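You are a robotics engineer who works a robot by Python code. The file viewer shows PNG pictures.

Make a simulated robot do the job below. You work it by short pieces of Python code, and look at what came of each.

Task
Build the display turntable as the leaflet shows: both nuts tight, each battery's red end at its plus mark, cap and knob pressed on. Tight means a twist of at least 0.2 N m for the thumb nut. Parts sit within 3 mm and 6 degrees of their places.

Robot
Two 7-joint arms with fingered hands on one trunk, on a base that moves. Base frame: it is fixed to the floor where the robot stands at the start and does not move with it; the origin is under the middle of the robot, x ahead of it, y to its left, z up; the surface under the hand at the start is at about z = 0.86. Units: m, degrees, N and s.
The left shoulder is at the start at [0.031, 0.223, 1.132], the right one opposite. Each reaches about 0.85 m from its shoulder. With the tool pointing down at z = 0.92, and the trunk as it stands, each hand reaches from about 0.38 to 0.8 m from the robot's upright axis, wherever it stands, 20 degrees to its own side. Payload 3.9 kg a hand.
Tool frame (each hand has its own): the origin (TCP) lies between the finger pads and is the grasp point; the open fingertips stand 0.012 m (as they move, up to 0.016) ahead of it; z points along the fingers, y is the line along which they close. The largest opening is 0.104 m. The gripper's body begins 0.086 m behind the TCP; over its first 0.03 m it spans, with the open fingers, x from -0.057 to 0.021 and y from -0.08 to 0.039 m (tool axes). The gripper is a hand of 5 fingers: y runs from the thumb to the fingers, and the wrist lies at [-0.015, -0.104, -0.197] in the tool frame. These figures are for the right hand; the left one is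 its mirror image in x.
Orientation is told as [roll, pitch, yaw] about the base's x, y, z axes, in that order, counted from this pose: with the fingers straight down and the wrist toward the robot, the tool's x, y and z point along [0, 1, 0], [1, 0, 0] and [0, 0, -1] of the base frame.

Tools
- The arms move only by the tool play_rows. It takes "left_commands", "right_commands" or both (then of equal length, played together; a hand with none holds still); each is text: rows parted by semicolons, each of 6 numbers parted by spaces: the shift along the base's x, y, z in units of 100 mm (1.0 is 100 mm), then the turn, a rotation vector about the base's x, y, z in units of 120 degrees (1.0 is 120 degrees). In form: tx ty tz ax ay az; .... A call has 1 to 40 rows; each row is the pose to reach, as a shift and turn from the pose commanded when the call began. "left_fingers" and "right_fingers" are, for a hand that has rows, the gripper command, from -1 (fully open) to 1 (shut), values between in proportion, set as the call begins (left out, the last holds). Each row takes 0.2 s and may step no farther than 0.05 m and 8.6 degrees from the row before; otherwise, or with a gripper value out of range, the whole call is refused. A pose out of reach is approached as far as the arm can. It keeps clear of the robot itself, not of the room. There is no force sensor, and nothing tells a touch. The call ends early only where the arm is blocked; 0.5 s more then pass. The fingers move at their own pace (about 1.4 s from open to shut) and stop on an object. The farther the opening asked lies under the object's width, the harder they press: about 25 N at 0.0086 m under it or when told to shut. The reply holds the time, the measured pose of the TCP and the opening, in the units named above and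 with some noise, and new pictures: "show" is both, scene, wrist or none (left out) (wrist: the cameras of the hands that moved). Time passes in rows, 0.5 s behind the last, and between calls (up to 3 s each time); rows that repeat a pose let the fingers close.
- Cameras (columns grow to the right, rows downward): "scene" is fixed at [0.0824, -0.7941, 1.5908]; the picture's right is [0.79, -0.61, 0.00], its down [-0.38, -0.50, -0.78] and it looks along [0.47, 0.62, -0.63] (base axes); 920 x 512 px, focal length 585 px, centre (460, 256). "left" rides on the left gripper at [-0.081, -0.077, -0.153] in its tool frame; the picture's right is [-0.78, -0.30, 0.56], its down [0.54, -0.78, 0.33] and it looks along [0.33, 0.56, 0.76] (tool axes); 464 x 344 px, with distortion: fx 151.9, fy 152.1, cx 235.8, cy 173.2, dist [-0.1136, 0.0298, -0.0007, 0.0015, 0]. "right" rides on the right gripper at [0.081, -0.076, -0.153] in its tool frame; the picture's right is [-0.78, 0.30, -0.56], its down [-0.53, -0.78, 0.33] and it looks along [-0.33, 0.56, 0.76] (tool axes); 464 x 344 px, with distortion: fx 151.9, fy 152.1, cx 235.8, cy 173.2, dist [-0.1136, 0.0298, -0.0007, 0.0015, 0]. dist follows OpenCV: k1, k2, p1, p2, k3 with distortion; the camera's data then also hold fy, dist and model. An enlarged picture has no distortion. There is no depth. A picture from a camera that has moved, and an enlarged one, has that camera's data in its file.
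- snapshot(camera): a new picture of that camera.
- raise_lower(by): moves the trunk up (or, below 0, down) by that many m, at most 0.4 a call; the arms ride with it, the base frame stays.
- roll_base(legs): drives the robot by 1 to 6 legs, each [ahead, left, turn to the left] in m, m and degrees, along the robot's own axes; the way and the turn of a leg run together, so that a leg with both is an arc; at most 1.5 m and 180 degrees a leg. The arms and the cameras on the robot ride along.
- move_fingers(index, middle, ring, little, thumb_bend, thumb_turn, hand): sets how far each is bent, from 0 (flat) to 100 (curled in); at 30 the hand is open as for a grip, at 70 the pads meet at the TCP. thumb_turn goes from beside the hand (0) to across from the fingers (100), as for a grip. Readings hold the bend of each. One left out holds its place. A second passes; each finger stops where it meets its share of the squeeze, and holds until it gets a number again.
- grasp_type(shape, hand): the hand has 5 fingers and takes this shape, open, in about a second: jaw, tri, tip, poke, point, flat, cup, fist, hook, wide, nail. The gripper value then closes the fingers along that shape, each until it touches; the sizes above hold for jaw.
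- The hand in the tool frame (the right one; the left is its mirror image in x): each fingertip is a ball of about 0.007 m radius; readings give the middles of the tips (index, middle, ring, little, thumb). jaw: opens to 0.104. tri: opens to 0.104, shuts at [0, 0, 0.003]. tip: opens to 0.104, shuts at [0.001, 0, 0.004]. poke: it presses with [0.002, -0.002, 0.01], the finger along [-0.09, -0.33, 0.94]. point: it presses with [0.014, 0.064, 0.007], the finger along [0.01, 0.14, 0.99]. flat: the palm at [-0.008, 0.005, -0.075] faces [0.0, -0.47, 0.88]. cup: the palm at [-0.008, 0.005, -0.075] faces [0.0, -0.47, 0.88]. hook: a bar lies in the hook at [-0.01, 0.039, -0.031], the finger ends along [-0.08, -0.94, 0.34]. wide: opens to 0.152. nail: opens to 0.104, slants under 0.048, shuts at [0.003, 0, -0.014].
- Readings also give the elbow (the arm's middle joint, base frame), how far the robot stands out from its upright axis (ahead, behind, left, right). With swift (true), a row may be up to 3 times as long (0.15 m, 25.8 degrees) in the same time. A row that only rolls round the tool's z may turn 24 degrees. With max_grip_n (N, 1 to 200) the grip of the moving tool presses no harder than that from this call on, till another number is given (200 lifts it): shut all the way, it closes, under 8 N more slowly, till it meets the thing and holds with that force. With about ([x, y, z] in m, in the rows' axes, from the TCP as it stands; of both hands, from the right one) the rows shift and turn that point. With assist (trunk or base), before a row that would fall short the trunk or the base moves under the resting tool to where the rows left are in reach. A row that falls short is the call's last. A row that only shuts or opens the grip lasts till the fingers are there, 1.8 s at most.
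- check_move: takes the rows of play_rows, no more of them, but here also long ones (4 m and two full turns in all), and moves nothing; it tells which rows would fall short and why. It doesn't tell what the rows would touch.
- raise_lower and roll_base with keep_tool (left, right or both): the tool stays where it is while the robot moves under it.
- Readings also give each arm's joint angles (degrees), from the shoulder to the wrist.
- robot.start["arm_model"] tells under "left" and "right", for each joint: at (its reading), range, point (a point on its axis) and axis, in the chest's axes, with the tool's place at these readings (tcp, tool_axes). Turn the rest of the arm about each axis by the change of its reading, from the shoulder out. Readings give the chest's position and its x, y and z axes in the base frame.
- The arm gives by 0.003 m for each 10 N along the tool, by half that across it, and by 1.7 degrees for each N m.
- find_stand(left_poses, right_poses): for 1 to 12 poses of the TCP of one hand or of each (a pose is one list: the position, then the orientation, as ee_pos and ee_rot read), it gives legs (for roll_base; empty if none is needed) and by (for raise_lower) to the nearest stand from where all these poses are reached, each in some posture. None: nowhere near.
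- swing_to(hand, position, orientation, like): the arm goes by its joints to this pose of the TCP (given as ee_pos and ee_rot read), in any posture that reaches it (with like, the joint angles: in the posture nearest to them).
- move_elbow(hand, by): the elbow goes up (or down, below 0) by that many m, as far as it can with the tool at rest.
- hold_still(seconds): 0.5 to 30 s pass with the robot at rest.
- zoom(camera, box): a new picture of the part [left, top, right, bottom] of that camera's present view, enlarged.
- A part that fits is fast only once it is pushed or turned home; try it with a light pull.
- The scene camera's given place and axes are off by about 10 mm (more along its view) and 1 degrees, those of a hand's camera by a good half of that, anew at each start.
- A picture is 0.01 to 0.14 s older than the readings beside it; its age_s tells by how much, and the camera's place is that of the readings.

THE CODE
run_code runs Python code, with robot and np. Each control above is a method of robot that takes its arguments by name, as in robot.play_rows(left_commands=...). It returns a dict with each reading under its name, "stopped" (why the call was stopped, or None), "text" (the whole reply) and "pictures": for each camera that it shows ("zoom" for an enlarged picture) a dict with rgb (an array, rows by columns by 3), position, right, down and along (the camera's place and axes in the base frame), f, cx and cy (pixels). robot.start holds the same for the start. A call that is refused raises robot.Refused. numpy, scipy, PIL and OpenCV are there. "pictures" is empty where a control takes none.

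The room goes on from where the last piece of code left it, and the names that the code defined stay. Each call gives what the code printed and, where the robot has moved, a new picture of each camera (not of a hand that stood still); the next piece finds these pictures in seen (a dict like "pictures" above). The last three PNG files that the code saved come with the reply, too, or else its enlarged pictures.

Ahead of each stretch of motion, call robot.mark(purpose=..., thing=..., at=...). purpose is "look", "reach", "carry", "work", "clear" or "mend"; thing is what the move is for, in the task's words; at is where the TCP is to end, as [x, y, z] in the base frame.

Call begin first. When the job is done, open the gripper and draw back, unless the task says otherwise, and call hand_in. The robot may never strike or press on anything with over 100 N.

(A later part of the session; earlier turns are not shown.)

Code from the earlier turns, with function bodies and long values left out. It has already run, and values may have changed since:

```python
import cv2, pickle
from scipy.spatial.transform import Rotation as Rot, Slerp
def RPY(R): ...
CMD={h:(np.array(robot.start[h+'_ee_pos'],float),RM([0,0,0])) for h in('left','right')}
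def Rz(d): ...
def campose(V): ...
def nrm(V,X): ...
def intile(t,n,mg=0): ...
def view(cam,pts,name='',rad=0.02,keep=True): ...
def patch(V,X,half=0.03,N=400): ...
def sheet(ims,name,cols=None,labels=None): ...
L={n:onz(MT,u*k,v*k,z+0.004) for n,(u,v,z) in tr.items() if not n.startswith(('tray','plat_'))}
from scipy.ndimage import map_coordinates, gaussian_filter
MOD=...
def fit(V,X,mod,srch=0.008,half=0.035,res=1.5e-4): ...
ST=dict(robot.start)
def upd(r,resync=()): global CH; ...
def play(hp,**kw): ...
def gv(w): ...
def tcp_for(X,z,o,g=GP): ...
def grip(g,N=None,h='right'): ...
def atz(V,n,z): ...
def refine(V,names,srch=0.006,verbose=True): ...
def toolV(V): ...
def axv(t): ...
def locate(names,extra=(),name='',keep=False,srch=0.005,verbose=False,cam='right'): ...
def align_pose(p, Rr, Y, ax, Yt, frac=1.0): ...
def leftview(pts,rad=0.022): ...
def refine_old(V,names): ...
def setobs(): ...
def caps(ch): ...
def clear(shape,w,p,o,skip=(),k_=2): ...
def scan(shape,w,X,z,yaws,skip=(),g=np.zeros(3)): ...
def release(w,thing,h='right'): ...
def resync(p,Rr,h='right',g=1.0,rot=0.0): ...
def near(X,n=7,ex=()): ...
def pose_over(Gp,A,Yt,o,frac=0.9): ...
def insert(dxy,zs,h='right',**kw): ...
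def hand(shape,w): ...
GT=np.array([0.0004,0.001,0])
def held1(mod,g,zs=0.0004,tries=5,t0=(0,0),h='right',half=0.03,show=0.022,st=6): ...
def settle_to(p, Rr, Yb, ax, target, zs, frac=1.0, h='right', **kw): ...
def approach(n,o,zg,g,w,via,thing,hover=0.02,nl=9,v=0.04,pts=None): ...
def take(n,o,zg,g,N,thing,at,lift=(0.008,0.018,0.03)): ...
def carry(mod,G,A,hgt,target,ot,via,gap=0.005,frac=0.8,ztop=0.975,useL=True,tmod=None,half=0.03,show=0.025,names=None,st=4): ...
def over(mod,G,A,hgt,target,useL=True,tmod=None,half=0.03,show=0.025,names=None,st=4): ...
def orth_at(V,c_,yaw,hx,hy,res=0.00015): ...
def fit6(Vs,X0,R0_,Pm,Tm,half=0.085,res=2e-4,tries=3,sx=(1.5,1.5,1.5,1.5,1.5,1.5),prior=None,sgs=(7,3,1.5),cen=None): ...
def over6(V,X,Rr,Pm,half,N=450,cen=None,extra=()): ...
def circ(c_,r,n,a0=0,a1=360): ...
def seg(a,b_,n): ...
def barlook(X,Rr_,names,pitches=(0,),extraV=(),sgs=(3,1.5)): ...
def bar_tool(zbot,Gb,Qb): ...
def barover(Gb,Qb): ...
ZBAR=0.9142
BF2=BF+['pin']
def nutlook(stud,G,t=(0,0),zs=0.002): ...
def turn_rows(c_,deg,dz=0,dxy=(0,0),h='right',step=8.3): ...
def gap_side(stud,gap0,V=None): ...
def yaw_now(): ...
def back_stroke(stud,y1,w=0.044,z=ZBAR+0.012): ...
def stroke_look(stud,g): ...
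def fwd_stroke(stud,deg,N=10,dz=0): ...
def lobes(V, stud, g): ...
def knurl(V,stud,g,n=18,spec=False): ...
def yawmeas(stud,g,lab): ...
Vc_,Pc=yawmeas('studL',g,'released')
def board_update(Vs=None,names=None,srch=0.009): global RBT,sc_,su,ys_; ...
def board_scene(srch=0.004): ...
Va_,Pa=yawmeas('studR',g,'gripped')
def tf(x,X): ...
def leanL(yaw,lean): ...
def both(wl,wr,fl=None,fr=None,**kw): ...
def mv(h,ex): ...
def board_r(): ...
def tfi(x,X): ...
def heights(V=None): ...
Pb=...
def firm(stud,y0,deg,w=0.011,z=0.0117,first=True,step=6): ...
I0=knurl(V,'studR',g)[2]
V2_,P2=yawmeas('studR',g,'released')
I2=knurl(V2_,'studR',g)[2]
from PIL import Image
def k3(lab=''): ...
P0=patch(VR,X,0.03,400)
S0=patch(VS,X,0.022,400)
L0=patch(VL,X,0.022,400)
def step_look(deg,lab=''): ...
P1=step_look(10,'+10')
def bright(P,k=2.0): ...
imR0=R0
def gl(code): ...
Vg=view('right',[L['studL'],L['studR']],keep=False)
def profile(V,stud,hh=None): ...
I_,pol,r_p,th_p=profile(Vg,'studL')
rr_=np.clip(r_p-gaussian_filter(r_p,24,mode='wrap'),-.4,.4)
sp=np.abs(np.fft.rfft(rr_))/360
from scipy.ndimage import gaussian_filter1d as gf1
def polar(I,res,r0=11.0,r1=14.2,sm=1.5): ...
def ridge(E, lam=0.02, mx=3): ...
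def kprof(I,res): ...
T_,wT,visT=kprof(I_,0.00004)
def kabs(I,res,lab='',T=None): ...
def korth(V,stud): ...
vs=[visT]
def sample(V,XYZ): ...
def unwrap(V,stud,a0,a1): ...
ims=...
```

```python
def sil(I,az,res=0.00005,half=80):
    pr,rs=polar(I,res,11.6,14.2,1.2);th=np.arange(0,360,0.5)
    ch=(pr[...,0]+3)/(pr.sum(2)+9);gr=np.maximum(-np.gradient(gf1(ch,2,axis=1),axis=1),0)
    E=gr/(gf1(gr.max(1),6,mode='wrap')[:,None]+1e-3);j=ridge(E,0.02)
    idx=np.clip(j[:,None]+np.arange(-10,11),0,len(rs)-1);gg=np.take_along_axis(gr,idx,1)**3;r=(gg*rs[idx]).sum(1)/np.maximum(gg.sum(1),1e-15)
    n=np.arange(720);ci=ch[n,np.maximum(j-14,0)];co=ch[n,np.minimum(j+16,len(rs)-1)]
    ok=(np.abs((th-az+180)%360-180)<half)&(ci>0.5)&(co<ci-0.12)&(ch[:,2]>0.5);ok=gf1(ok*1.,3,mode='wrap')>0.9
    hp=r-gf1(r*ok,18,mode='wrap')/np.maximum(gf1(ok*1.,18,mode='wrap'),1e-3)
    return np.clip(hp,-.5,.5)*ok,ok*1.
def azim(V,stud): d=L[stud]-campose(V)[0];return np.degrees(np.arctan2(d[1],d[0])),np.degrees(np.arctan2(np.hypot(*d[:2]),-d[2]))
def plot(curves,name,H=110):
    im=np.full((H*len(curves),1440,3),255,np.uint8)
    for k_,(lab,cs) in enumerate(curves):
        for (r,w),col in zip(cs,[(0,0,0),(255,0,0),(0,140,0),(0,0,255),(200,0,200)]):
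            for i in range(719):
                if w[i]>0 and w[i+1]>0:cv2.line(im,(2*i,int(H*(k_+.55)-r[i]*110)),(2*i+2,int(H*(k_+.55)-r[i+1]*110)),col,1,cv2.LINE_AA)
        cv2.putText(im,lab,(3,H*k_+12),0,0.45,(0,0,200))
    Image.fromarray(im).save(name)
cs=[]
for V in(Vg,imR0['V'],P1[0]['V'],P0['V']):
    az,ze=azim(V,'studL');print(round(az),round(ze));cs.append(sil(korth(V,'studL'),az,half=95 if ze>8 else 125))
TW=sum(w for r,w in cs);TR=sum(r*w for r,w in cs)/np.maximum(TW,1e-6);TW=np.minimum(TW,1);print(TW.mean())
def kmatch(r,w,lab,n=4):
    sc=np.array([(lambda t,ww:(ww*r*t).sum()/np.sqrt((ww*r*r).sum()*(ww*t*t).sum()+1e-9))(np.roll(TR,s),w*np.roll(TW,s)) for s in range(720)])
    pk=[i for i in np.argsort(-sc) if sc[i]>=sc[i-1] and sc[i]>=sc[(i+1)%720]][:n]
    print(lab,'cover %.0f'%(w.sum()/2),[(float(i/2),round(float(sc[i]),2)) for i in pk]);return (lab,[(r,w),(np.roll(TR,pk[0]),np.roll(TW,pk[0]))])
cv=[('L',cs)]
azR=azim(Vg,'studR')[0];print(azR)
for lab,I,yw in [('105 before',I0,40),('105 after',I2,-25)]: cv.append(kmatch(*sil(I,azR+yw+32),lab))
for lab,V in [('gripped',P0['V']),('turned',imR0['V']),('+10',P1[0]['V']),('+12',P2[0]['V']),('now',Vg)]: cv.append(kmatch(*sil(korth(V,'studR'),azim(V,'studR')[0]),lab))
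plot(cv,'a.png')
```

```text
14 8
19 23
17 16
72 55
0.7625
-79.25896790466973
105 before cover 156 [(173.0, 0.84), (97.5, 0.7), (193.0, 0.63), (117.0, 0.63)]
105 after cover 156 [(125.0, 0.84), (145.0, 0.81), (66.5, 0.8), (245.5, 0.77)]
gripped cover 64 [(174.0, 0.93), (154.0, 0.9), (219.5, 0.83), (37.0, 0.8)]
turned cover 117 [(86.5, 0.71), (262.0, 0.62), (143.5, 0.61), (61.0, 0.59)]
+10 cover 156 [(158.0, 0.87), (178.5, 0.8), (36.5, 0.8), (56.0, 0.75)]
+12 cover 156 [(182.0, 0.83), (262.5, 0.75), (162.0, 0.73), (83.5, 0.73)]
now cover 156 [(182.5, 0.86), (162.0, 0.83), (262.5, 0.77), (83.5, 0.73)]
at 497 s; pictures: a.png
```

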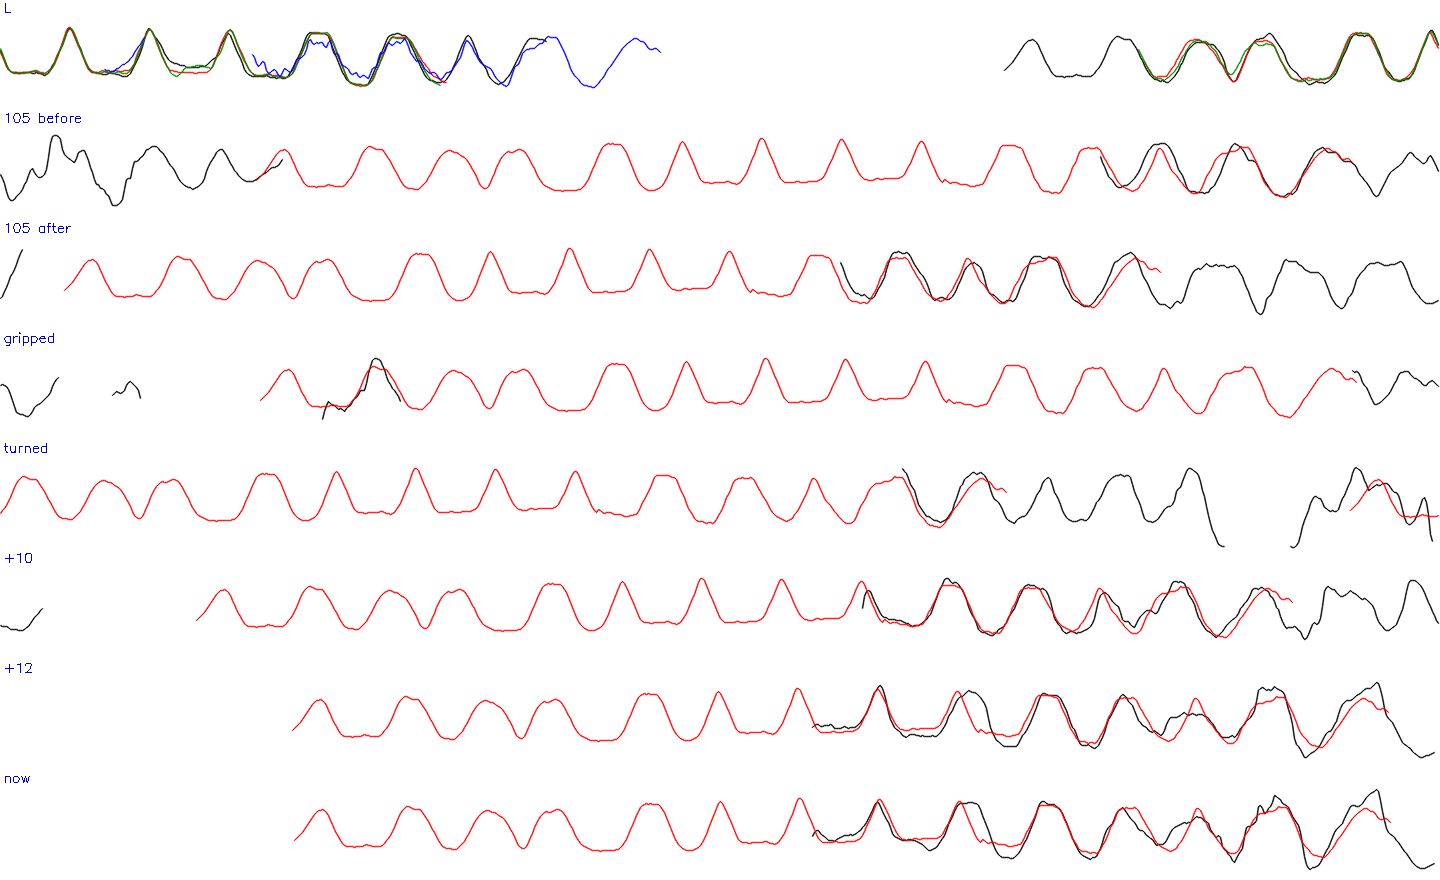

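```python
def korth_at(V,Xn):
    f=fit(V,Xn,MOD['nutS'],0.003,half=0.025,res=1e-4);Xn=atz(V,f['n'],Xn[2]);return orth_at(V,Xn,0,0.016,0.016,0.00005),Xn
cv=[]
for lab,Pq in [('Pc (L released)',Pc),('Pa',Pa),('Pb',Pb)]:
    Xn=Pq['position']+Pq['along']*(ZBAR+0.0121-Pq['position'][2])/Pq['along'][2]
    I,Xn=korth_at(Pq['V'],Xn);d=Xn-Pq['position'];az=np.degrees(np.arctan2(d[1],d[0]));print(lab,np.round(Xn,4),az)
    cv.append(kmatch(*sil(I,az),lab))
for nm in ['Va_','Vb_','Vc_','V1_','V2_','VRf']:
    V=globals()[nm];print(nm,np.round(toolV(V)[0],4),np.round(RPY(toolV(V)[1])))
    p_,R_=toolV(V);Xn=np.r_[(p_+R_@GT)[:2],ZBAR+0.0121];I,Xn=korth_at(V,Xn);d=Xn-campose(V)[0];az=np.degrees(np.arctan2(d[1],d[0]))
    cv.append(kmatch(*sil(I,az),nm))
plot(cv,'a.png')
```

```text
Pc (L released) [0.5776 0.1958 0.9263] -84.56987813023197
Pc (L released) cover 140 [(4.5, 0.66), (122.0, 0.63), (103.5, 0.62), (183.5, 0.56)]
Pa [0.5825 0.078  0.9263] 47.8883030918351
Pa cover 122 [(207.5, 0.9), (163.0, 0.86), (184.0, 0.77), (286.5, 0.68)]
Pb [0.5585 0.0848 0.9263] -61.44564922344589
Pb cover 98 [(137.0, 0.87), (54.5, 0.86), (256.0, 0.81), (355.0, 0.75)]
Va_ [0.5826 0.0784 0.9273] [-0. -0. 95.]
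Va_ cover 124 [(207.5, 0.91), (163.0, 0.84), (184.0, 0.79), (26.5, 0.68)]
Vb_ [0.5911 0.0715 0.924 ] [-0. -0. -1.]
Vb_ cover 0 [(0.0, 0.0), (0.5, 0.0), (1.0, 0.0), (1.5, 0.0)]
Vc_ [0.5812 0.1991 0.9257] [ -0.  -0. -36.]
Vc_ cover 106 [(138.0, 0.78), (78.5, 0.7), (40.0, 0.65), (238.5, 0.59)]
V1_ [0.5541 0.0826 0.9268] [ -0.   0. -25.]
V1_ cover 60 [(66.5, 0.96), (89.0, 0.9), (25.5, 0.89), (7.5, 0.88)]
V2_ [0.556  0.0869 0.9269] [ -0.   0. -25.]
V2_ cover 156 [(125.0, 0.82), (145.0, 0.81), (66.5, 0.8), (245.5, 0.77)]
VRf [0.5772 0.1981 0.9265] [ -0.   0. -30.]
VRf cover 155 [(181.5, 0.57), (37.5, 0.49), (118.5, 0.48), (4.5, 0.38)]
at 497 s; pictures: a.png
```

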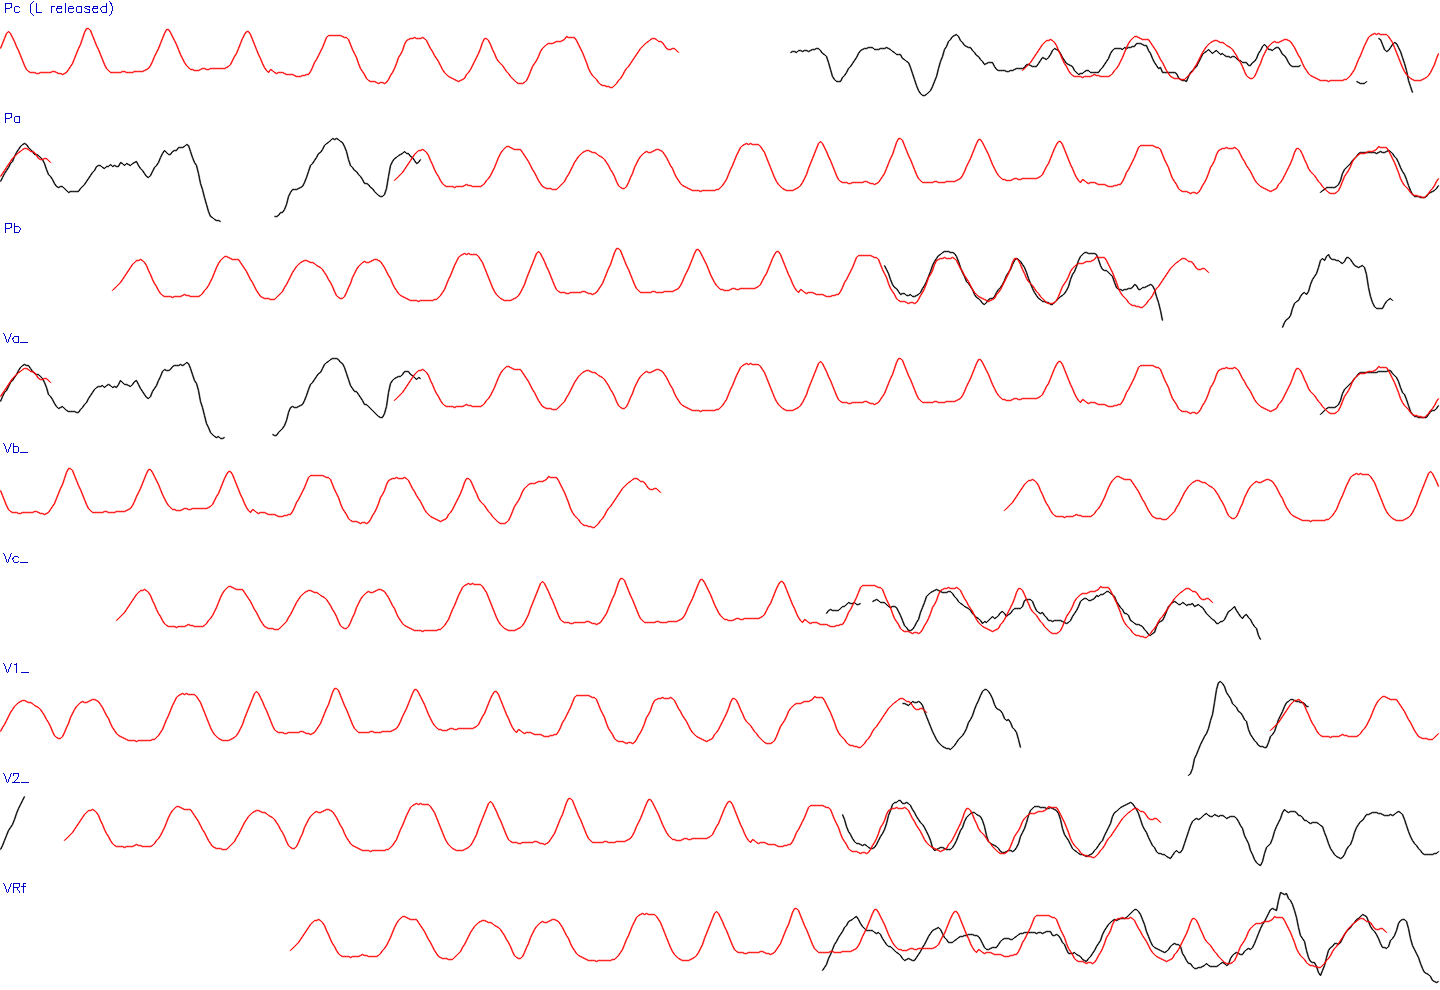

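```python
r2,w2=sil(I2,azR-25+32);r2,w2=np.roll(r2,-250),np.roll(w2,-250);w2=w2*(np.arange(720)>300)*(TW==0)
TR=TR*TW+r2*w2;TW=np.minimum(TW+w2,1);print(TW.mean())
def kabs2(lab):
    V=view('right',[L['studR']],keep=False);refine(V,BF2,verbose=False);p,Rr=toolV(V)
    e=np.degrees(Rot.from_matrix(Rr@CMD['right'][1].T).as_rotvec())
    print('   rot-cmd',np.round(e,2),'pos-cmd',np.round((p-CMD['right'][0])*1000,1),'w',ST['right_gripper_width'],ST['right_fingertips'][:2],ST['right_fingertips'][4])
    return kmatch(*sil(korth(V,'studR'),azim(V,'studR')[0]),lab)
cv=[kabs2('before wait')]
upd(robot.hold_still(seconds=2));cv.append(kabs2('after 2 s'))
for lab,I,yw in [('105 before',I0,40),('105 after',I2,-25)]: cv.append(kmatch(*sil(I,azR+yw+32),lab))
for lab,V in [('Va_',Va_),('gripped',P0['V']),('turned',imR0['V'])]:
    p_,R_=toolV(V);Xn=np.r_[(p_+R_@GT)[:2],ZBAR+0.0121];I,Xn=korth_at(V,Xn);d=Xn-campose(V)[0];cv.append(kmatch(*sil(I,np.degrees(np.arctan2(d[1],d[0]))),lab))
plot(cv,'a.png')
```

```text
0.9722222222222222
   rot-cmd [-0.    0.15  0.15] pos-cmd [1.5 1.5 1.3] w 0.0119 [[0.0087, 0.0142, 0.0043], [-0.0089, 0.0147, 0.0039]] [-0.0011, -0.0159, 0.0031]
before wait cover 156 [(183.0, 0.78), (162.5, 0.76), (263.0, 0.76), (62.0, 0.68)]
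   rot-cmd [ 0.03 -0.21 -0.38] pos-cmd [0.6 0.7 0.2] w 0.0104 [[0.0094, 0.0154, 0.0053], [-0.0085, 0.0141, 0.0036]] [-0.001, -0.0162, 0.004]
after 2 s cover 152 [(28.5, 0.69), (171.5, 0.66), (329.5, 0.58), (50.5, 0.5)]
105 before cover 156 [(154.0, 0.75), (174.5, 0.73), (133.0, 0.55), (295.5, 0.53)]
105 after cover 156 [(125.0, 0.91), (145.5, 0.82), (245.5, 0.77), (5.0, 0.65)]
Va_ cover 124 [(164.5, 0.68), (26.5, 0.68), (286.5, 0.67), (144.5, 0.67)]
gripped cover 64 [(37.5, 0.7), (176.5, 0.68), (96.0, 0.63), (155.5, 0.61)]
turned cover 116 [(262.0, 0.61), (1.0, 0.52), (301.5, 0.51), (143.0, 0.51)]
at 499 s; pictures: scene, a.png
```

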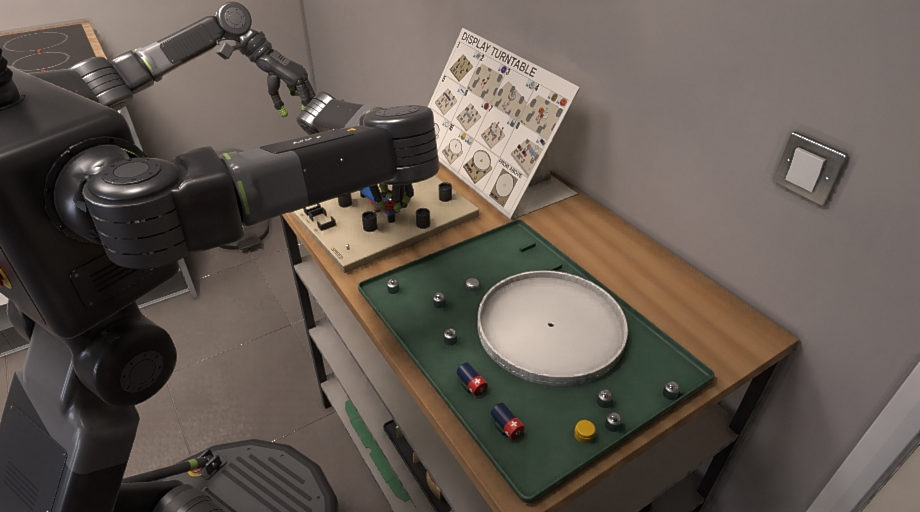

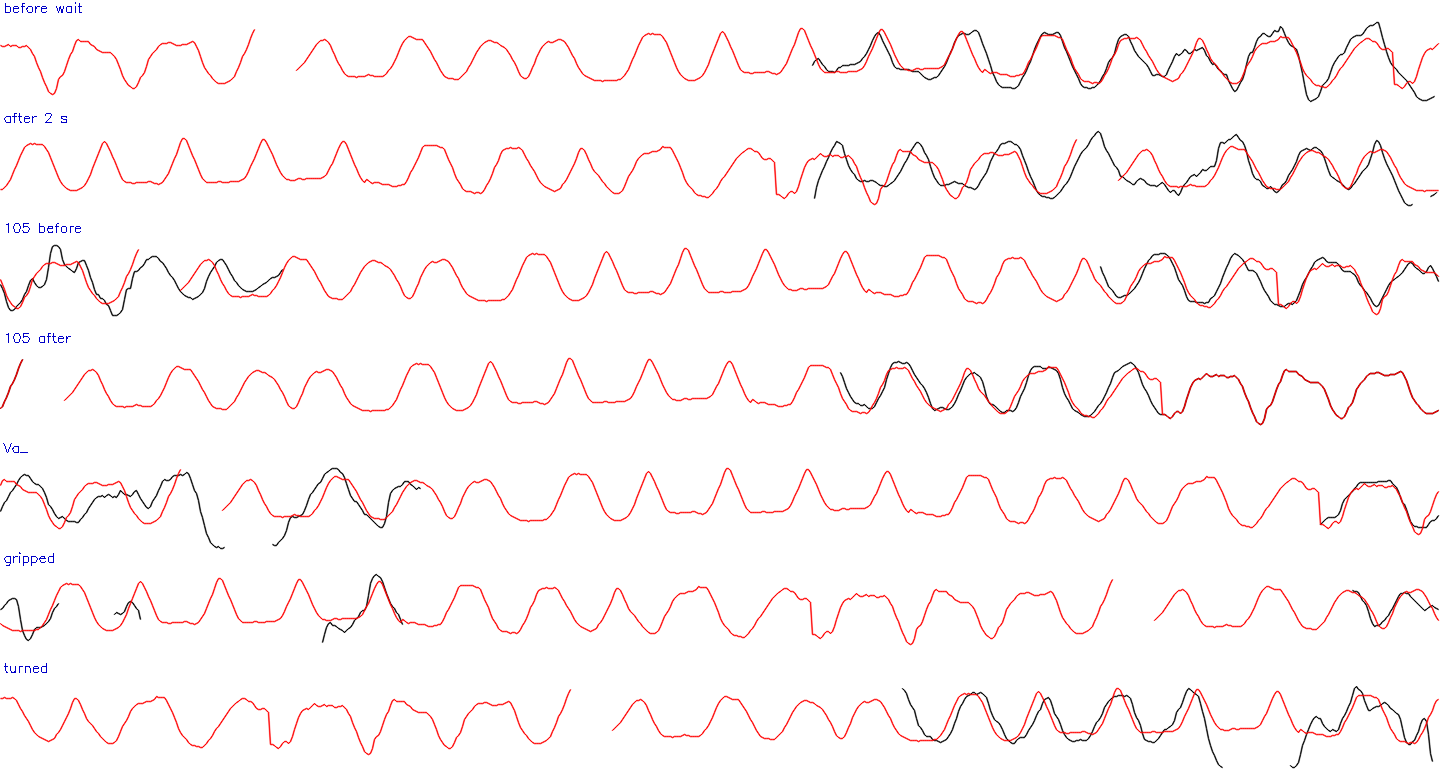

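```python
back_stroke('studR',50,0.040,ZBAR+0.0116)
def kabs2(lab):
    V=view('right',[L['studR']],keep=False);refine(V,BF2,verbose=False);p,Rr=toolV(V)
    e=np.degrees(Rot.from_matrix(Rr@CMD['right'][1].T).as_rotvec())
    print('   rot-cmd',np.round(e,2),'pos-cmd',np.round((p-CMD['right'][0])*1000,1),'w',ST['right_gripper_width'],ST['right_fingertips'][:2],ST['right_fingertips'][4])
    KV.append((lab,V));return kmatch(*sil(korth(V,'studR'),azim(V,'studR')[0]),lab)
KV=[];cv=[kabs2('open 50')]
VL=leftview([L['studR']]);refine(VL,[n for n in BF2 if not n.startswith('post')],verbose=False)
cv.append(kmatch(*sil(korth(VL,'studR'),azim(VL,'studR')[0]),'left'))
plot(cv,'a.png')
Xq=np.r_[L['studR'][:2],ZBAR+0.008];sheet([patch(KV[-1][1],Xq,0.03,450),patch(VL,Xq,0.03,450)],'b.png')
```

```text
rot-cmd [ 0.23 -0.42 -0.26] pos-cmd [ 2.4 -0.1 -0.8] w 0.0386 [[0.0079, 0.0292, 0.0039], [-0.0093, 0.0259, 0.0038]] [-0.0003, -0.0276, 0.0028]
open 50 cover 156 [(174.0, 0.82), (194.0, 0.79), (152.5, 0.7), (132.5, 0.66)]
left cover 67 [(334.5, 0.83), (274.5, 0.78), (216.0, 0.74), (95.5, 0.67)]
at 502 s; pictures: scene, right, a.png, b.png
```

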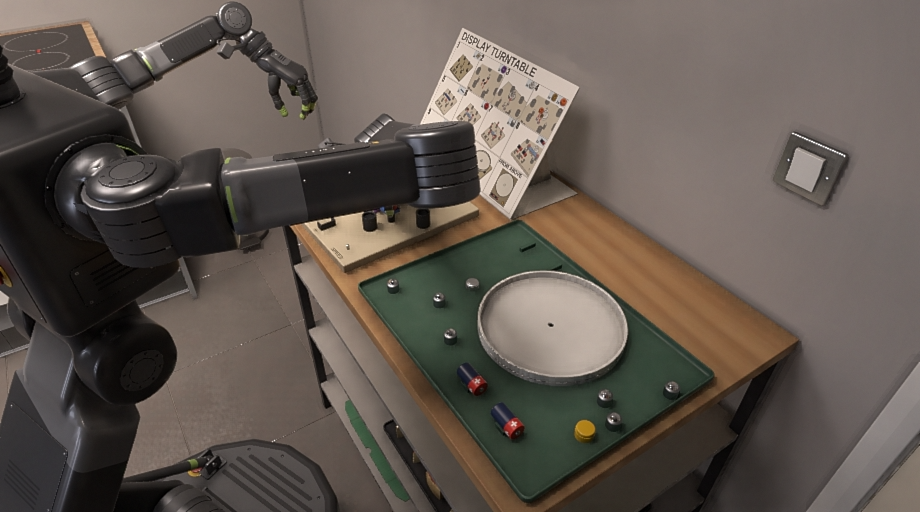

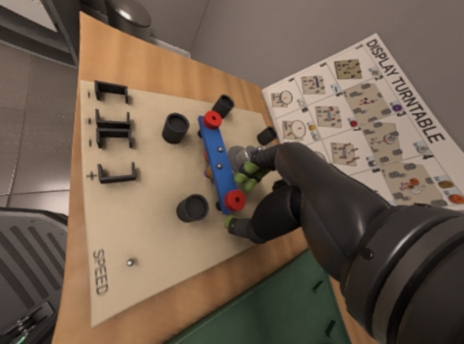

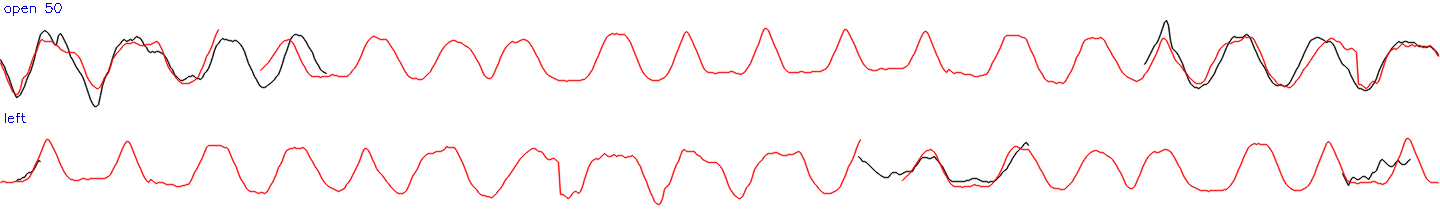

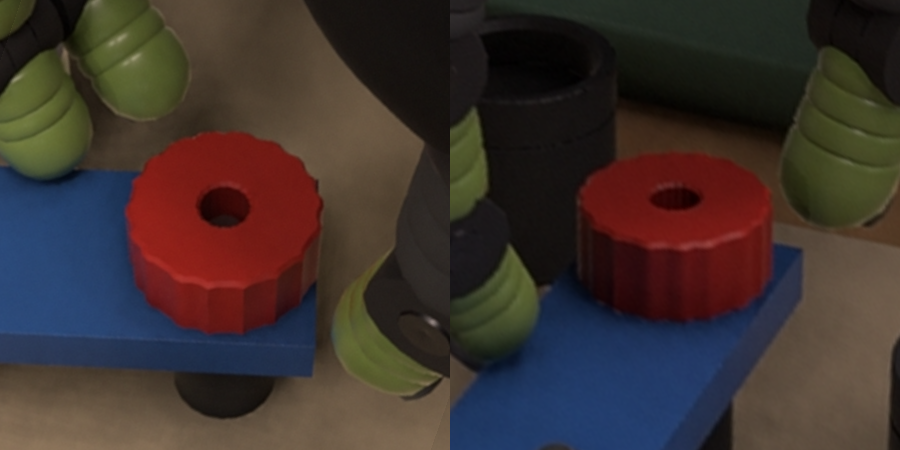

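```python
resync(*toolV(KV[-1][1]))
def brisk(y0,deg,fing,N,z=0.0122,step=10,dxy=(0,0),dz=0,wait=3,stud='studR'):
    p1=tcp_for(L[stud],ZBAR+z,[0,0,y0],GT);p0,Rc=CMD['right'];CMD['right']=(p1,Rc)
    ps=[(p1,Rc)]*wait+turn_rows(p1+Rc@GT,-deg,dz,dxy,step=step);CMD['right']=(p0,Rc)
    play({'right':ps},right_fingers=fing,max_grip_n=N,swift=True)
brisk(50,80,gv(0.012),200,dxy=(0.0008,-0.0003))
cv=[kabs2('twisted')]
grip(gv(0.038));cv.append(kabs2('released'))
upd(robot.hold_still(seconds=1.5));cv.append(kabs2('1.5 s later'))
plot(cv,'a.png')
sheet([patch(V,Xq,0.03,450) for _,V in KV[-3:]],'b.png')
```

```text
rot-cmd [-0.72  0.42 -0.56] pos-cmd [-4.9 -3.   0. ] w 0.0134 [[0.0095, 0.0166, 0.0041], [-0.0087, 0.0068, 0.0012]] [-0.0055, -0.0059, -0.0001]
twisted cover 30 [(163.5, 0.95), (78.5, 0.92), (99.0, 0.91), (120.5, 0.9)]
   rot-cmd [-0.41  0.36 -0.07] pos-cmd [-1.9  0.5  0.6] w 0.038 [[0.0079, 0.0258, 0.0031], [-0.0084, 0.026, 0.0044]] [0.0001, -0.0274, 0.0032]
released cover 156 [(124.0, 0.91), (144.5, 0.78), (244.5, 0.78), (224.5, 0.66)]
   rot-cmd [-0.41  0.37 -0.08] pos-cmd [-1.9  0.5  0.6] w 0.038 [[0.0079, 0.0258, 0.0031], [-0.0084, 0.026, 0.0044]] [0.0001, -0.0274, 0.0032]
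1.5 s later cover 156 [(124.0, 0.91), (144.5, 0.79), (244.0, 0.76), (3.5, 0.67)]
at 508 s; pictures: scene, right, a.png, b.png
```

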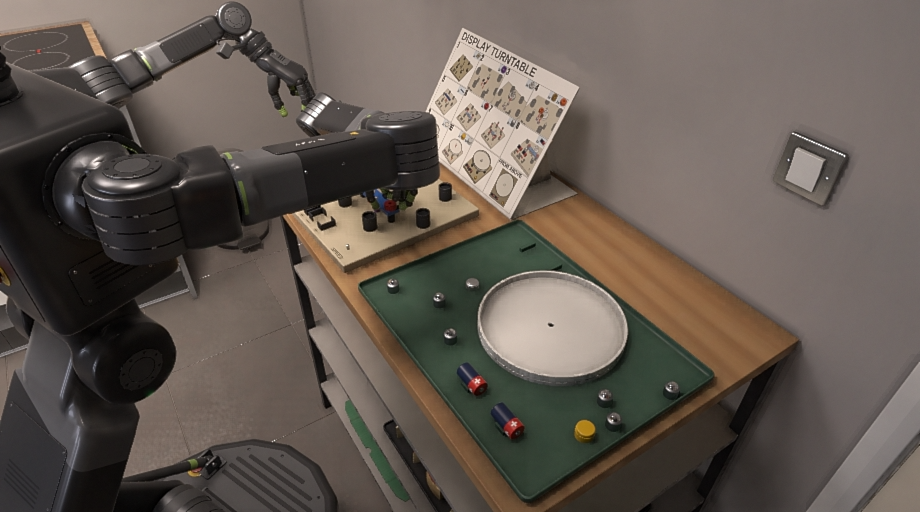

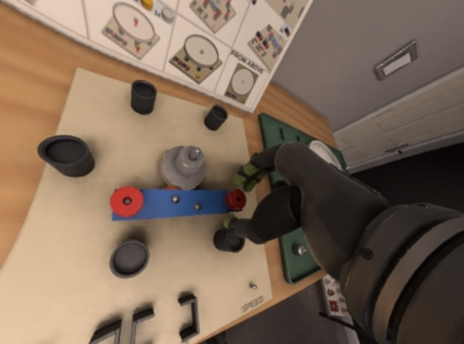

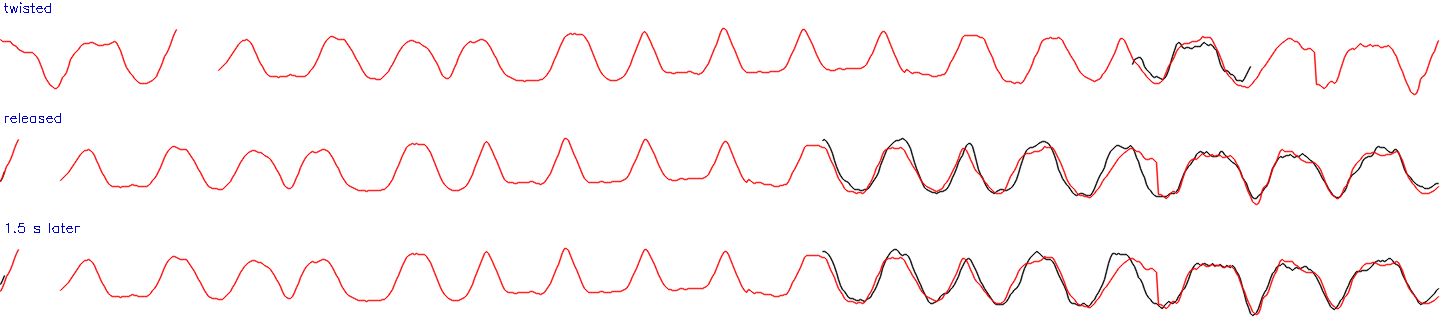

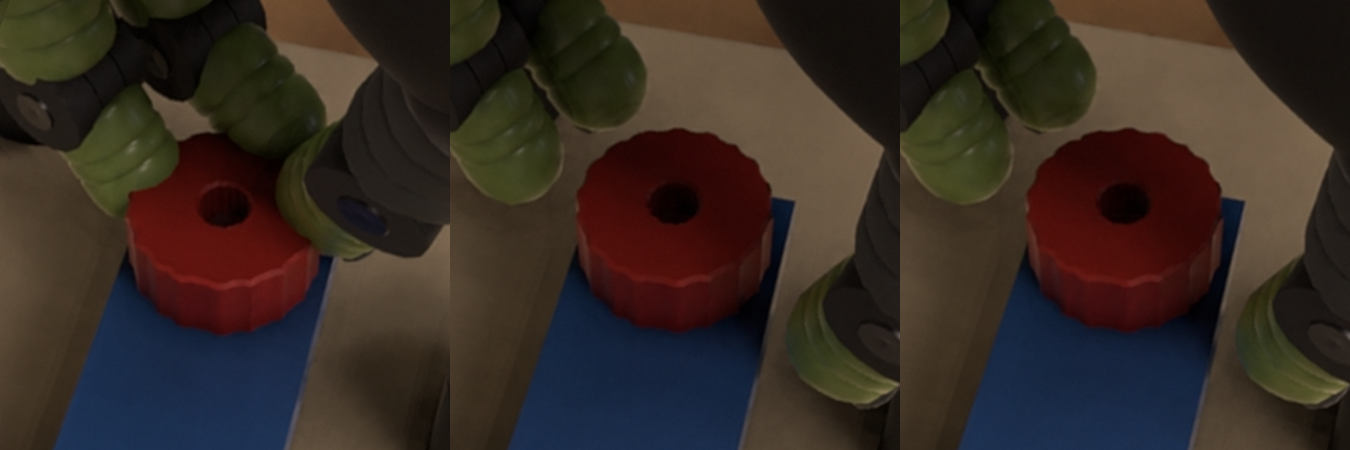

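```python
def chat():
    f=np.array(ST['right_fingertips']);sep=(f[0,1]+f[1,1])/2-f[4,1];return round((ST['right_gripper_width']+0.0153-sep)*1000,1)
resync(*toolV(KV[-1][1]))
back_stroke('studR',30,0.038,ZBAR+0.0124);cv=[kabs2('open 30')];resync(*toolV(KV[-1][1]))
play({'right':[(tcp_for(L['studR'],ZBAR+0.0120,[0,0,30],GT),CMD['right'][1])]*3},right_fingers=1,max_grip_n=10)
cv.append(kabs2('10 N'));print('chatter',chat())
plot(cv,'a.png')
sheet([patch(V,Xq,0.03,450) for _,V in KV[-2:]],'b.png')
```

```text
rot-cmd [ 0.04 -0.45 -0.12] pos-cmd [-0.1 -0.9 -0.7] w 0.038 [[0.0079, 0.0258, 0.0031], [-0.0084, 0.026, 0.0044]] [0.0001, -0.0274, 0.0032]
open 30 cover 156 [(164.5, 0.8), (123.5, 0.73), (144.5, 0.73), (325.5, 0.66)]
   rot-cmd [ 0.08 -0.5  -0.38] pos-cmd [ 0.2 -0.   0.5] w 0.0172 [[0.0083, 0.0171, 0.004], [-0.0091, 0.013, 0.0042]] [-0.0002, -0.0154, 0.003]
10 N cover 132 [(144.5, 0.63), (102.5, 0.55), (82.5, 0.52), (224.0, 0.45)]
chatter 2.0
at 512 s; pictures: scene, right, a.png, b.png
```

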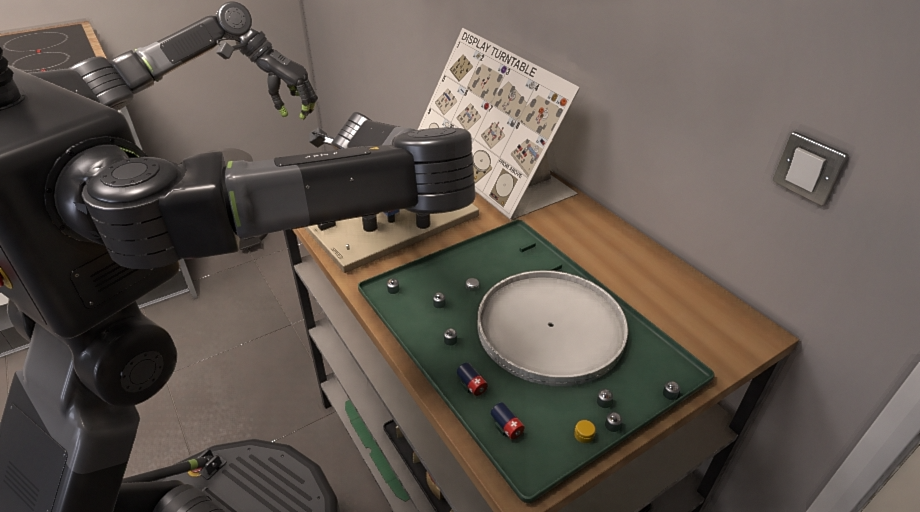

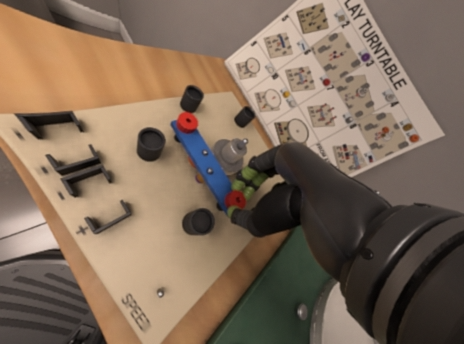

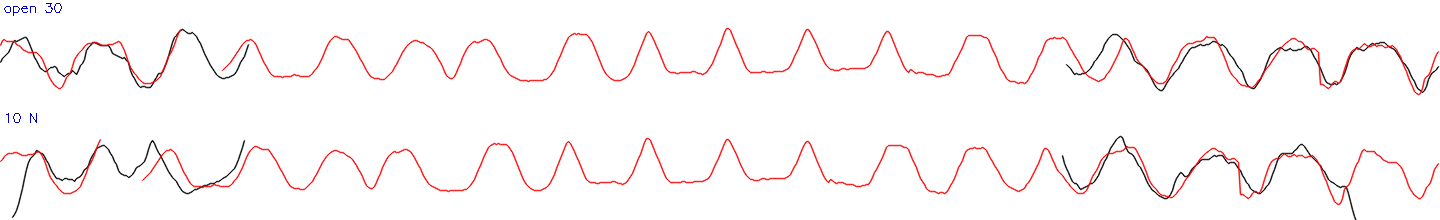

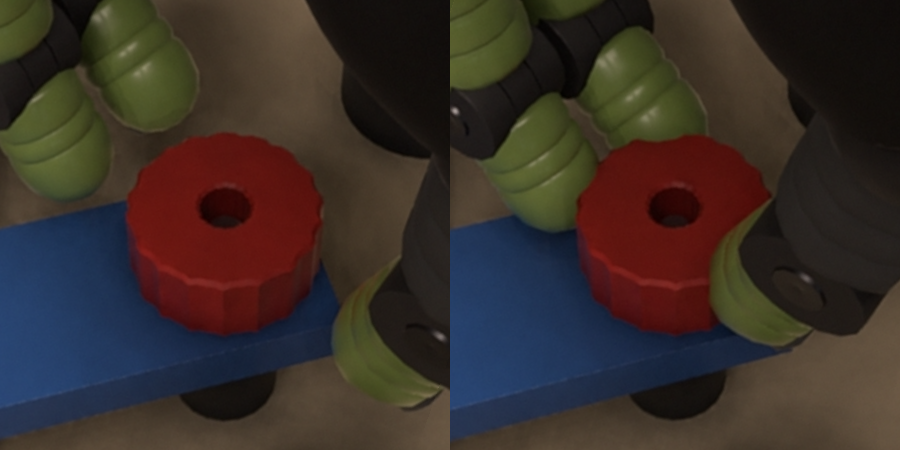

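```python
p0,Rc=CMD['right'];play({'right':turn_rows(p0+Rc@GT,-30,step=8)})
cv.append(kabs2('10 N, 30 deg'));print('chatter',chat())
plot(cv,'a.png')
sheet([patch(V,Xq,0.03,450) for _,V in KV[-2:]],'b.png')
```

```text
rot-cmd [-0.35 -0.19 -0.24] pos-cmd [ 0.7 -2.6  0.2] w 0.014 [[0.0094, 0.0173, 0.0043], [-0.0091, 0.0115, 0.0042]] [-0.0039, -0.0122, 0.0029]
10 N, 30 deg cover 142 [(104.0, 0.7), (145.0, 0.64), (165.0, 0.62), (124.5, 0.6)]
chatter 2.7
at 513 s; pictures: scene, right, a.png, b.png
```

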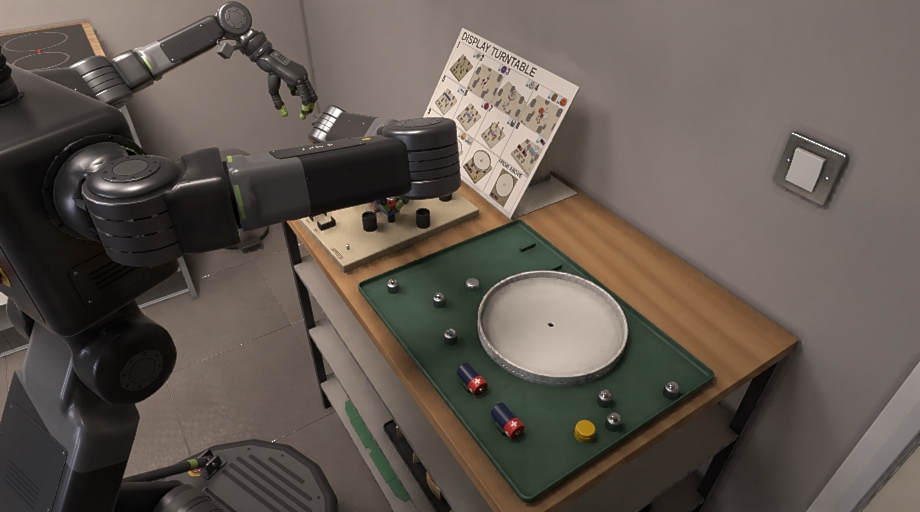

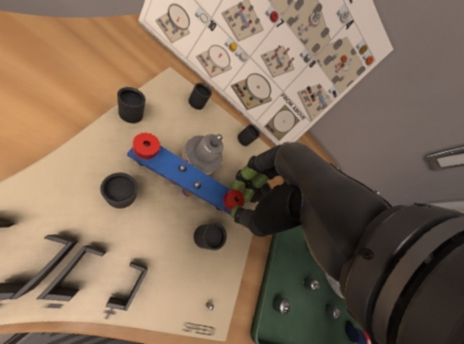

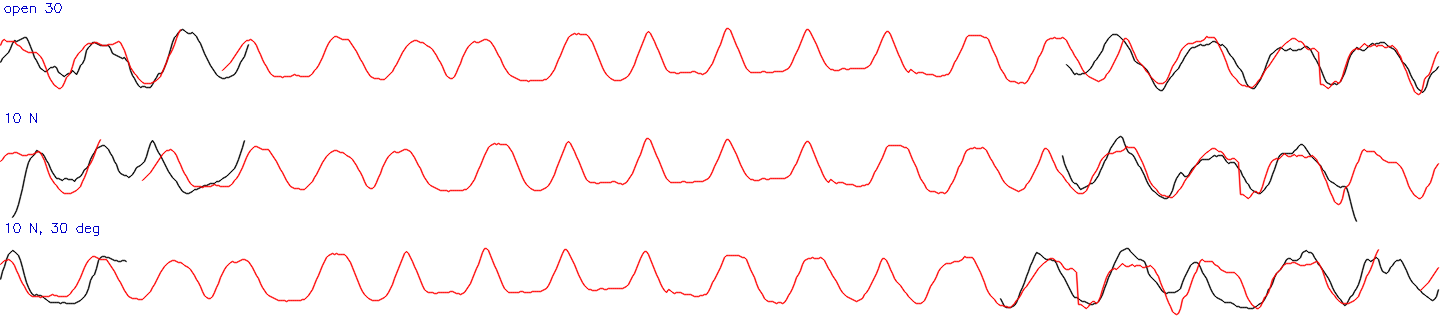

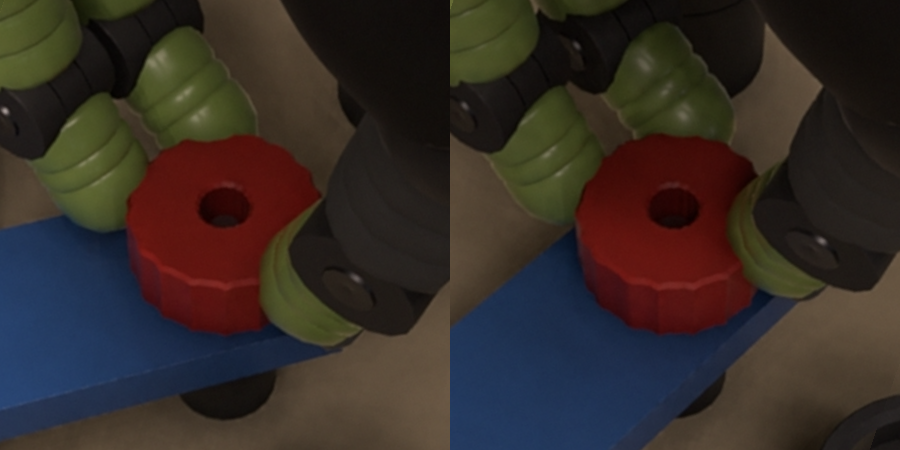

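```python
back_stroke('studR',12,0.036,ZBAR+0.0122);cv=[kabs2('open 12')];resync(*toolV(KV[-1][1]))
G2=np.array([-0.002,0.001,0])
play({'right':[(tcp_for(L['studR'],ZBAR+0.0116,[0,0,12],G2),CMD['right'][1])]*3},right_fingers=1,max_grip_n=22)
cv.append(kabs2('22 N'));print('chatter',chat())
if abs(chat())<4 and ST['right_gripper_width']>0.013:
    p0,Rc=CMD['right'];play({'right':turn_rows(p0+Rc@G2,-25,step=8,dxy=(Rz(-12)@Rc@[0.0015,0,0])[:2])})
    cv.append(kabs2('22 N, 25 deg'));print('chatter',chat())
plot(cv,'a.png')
sheet([patch(V,Xq,0.03,450) for _,V in KV[-3:]],'b.png')
```

```text
rot-cmd [ 0.09 -0.23  0.03] pos-cmd [-0.9  0.3 -0.2] w 0.0349 [[0.0089, 0.0256, 0.0047], [-0.0089, 0.0245, 0.0035]] [0.0, -0.026, 0.0026]
open 12 cover 156 [(126.0, 0.82), (146.5, 0.8), (105.0, 0.59), (267.0, 0.56)]
   rot-cmd [ 0.12 -0.23 -0.08] pos-cmd [0.3 0.8 0.5] w 0.019 [[0.0087, 0.0126, 0.0021], [-0.0092, 0.0181, 0.0034]] [0.0005, -0.0171, 0.0022]
22 N cover 148 [(146.0, 0.72), (126.0, 0.68), (84.5, 0.67), (105.0, 0.55)]
chatter 1.8
   rot-cmd [ 0.25 -0.23 -0.19] pos-cmd [0.3 3.6 1.5] w 0.0115 [[0.0074, 0.0082, 0.0036], [-0.0101, 0.0157, 0.0043]] [0.0034, -0.0098, 0.0003]
22 N, 25 deg cover 72 [(123.5, 0.86), (264.0, 0.79), (82.5, 0.77), (203.0, 0.76)]
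chatter 5.0
at 518 s; pictures: scene, right, a.png, b.png
```

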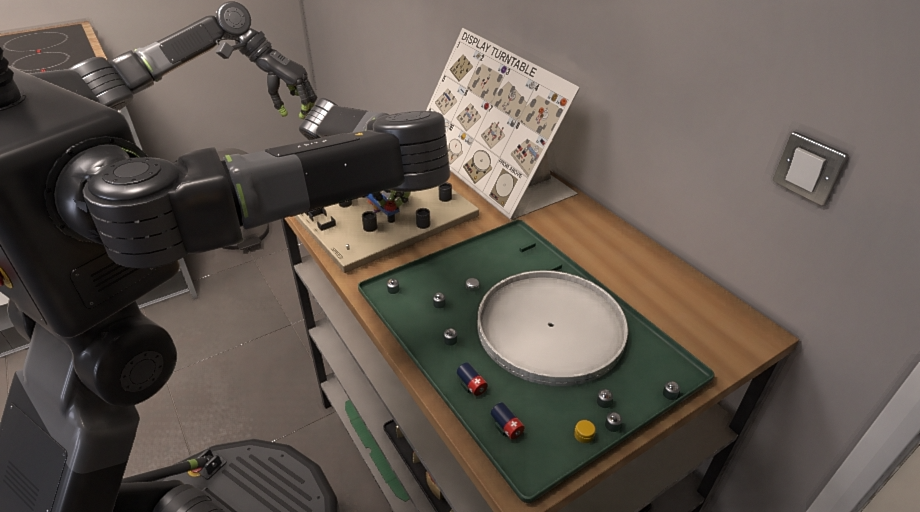

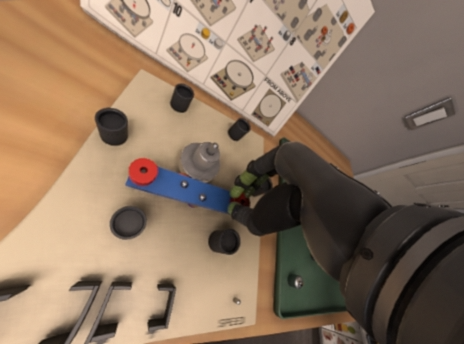

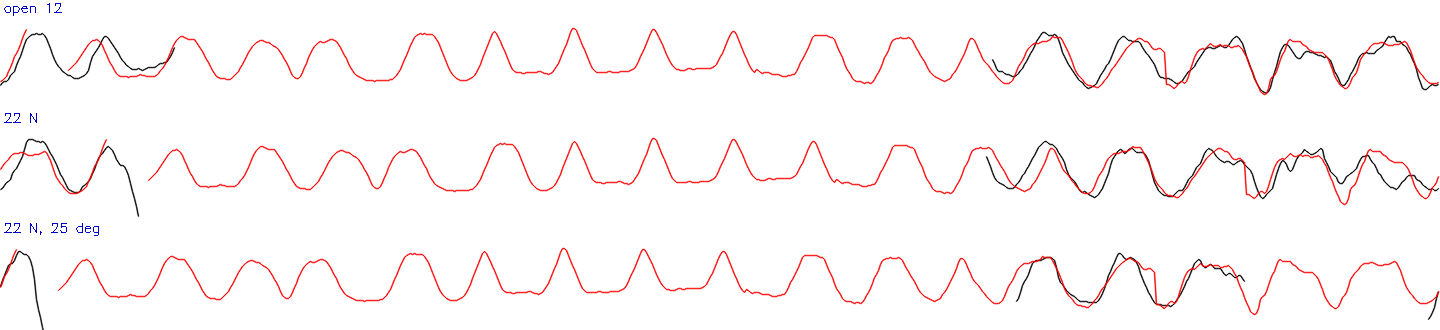

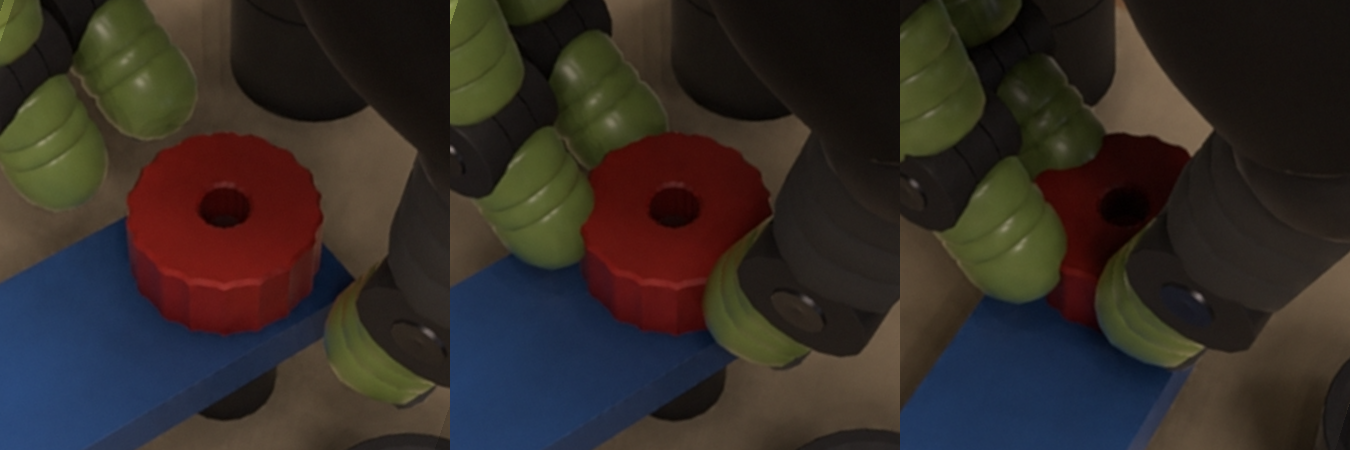

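```python
p0,Rc=CMD['right']
robot.mark(purpose='clear',thing='second nut',at=(p0+[0,0,0.02]).tolist())
play({'right':[(p0+[0,0,z],Rc) for z in (0.001,0.002,0.004,0.008,0.014,0.02)]},right_fingers=gv(0.034),max_grip_n=200)
cv=[kabs2('released')];plot(cv,'a.png');heights(KV[-1][1]);board_r()
```

```text
rot-cmd [-0.04 -0.04 -0.09] pos-cmd [1.  0.9 0.7] w 0.0334 [[0.0086, 0.0236, 0.0046], [-0.0097, 0.0235, 0.0046]] [-0.0005, -0.0249, 0.0032]
released cover 156 [(124.0, 0.88), (145.0, 0.82), (245.0, 0.7), (4.0, 0.65)]
['right studL 0.18 (q 0.89)', 'right studR 0.75 (q 0.77)', 'left studL 0.84 (q 0.89)', 'left studR 0.90 (q 0.77)']
board moved [-0.08  0.12  0.06] {'scene': (4, 0.05)}
board moved [ 0.   -0.06 -0.01] {'scene': (4, 0.04)}
[0.6047 0.1428 0.9498] -0.09
at 520 s; pictures: scene, right, a.png
```

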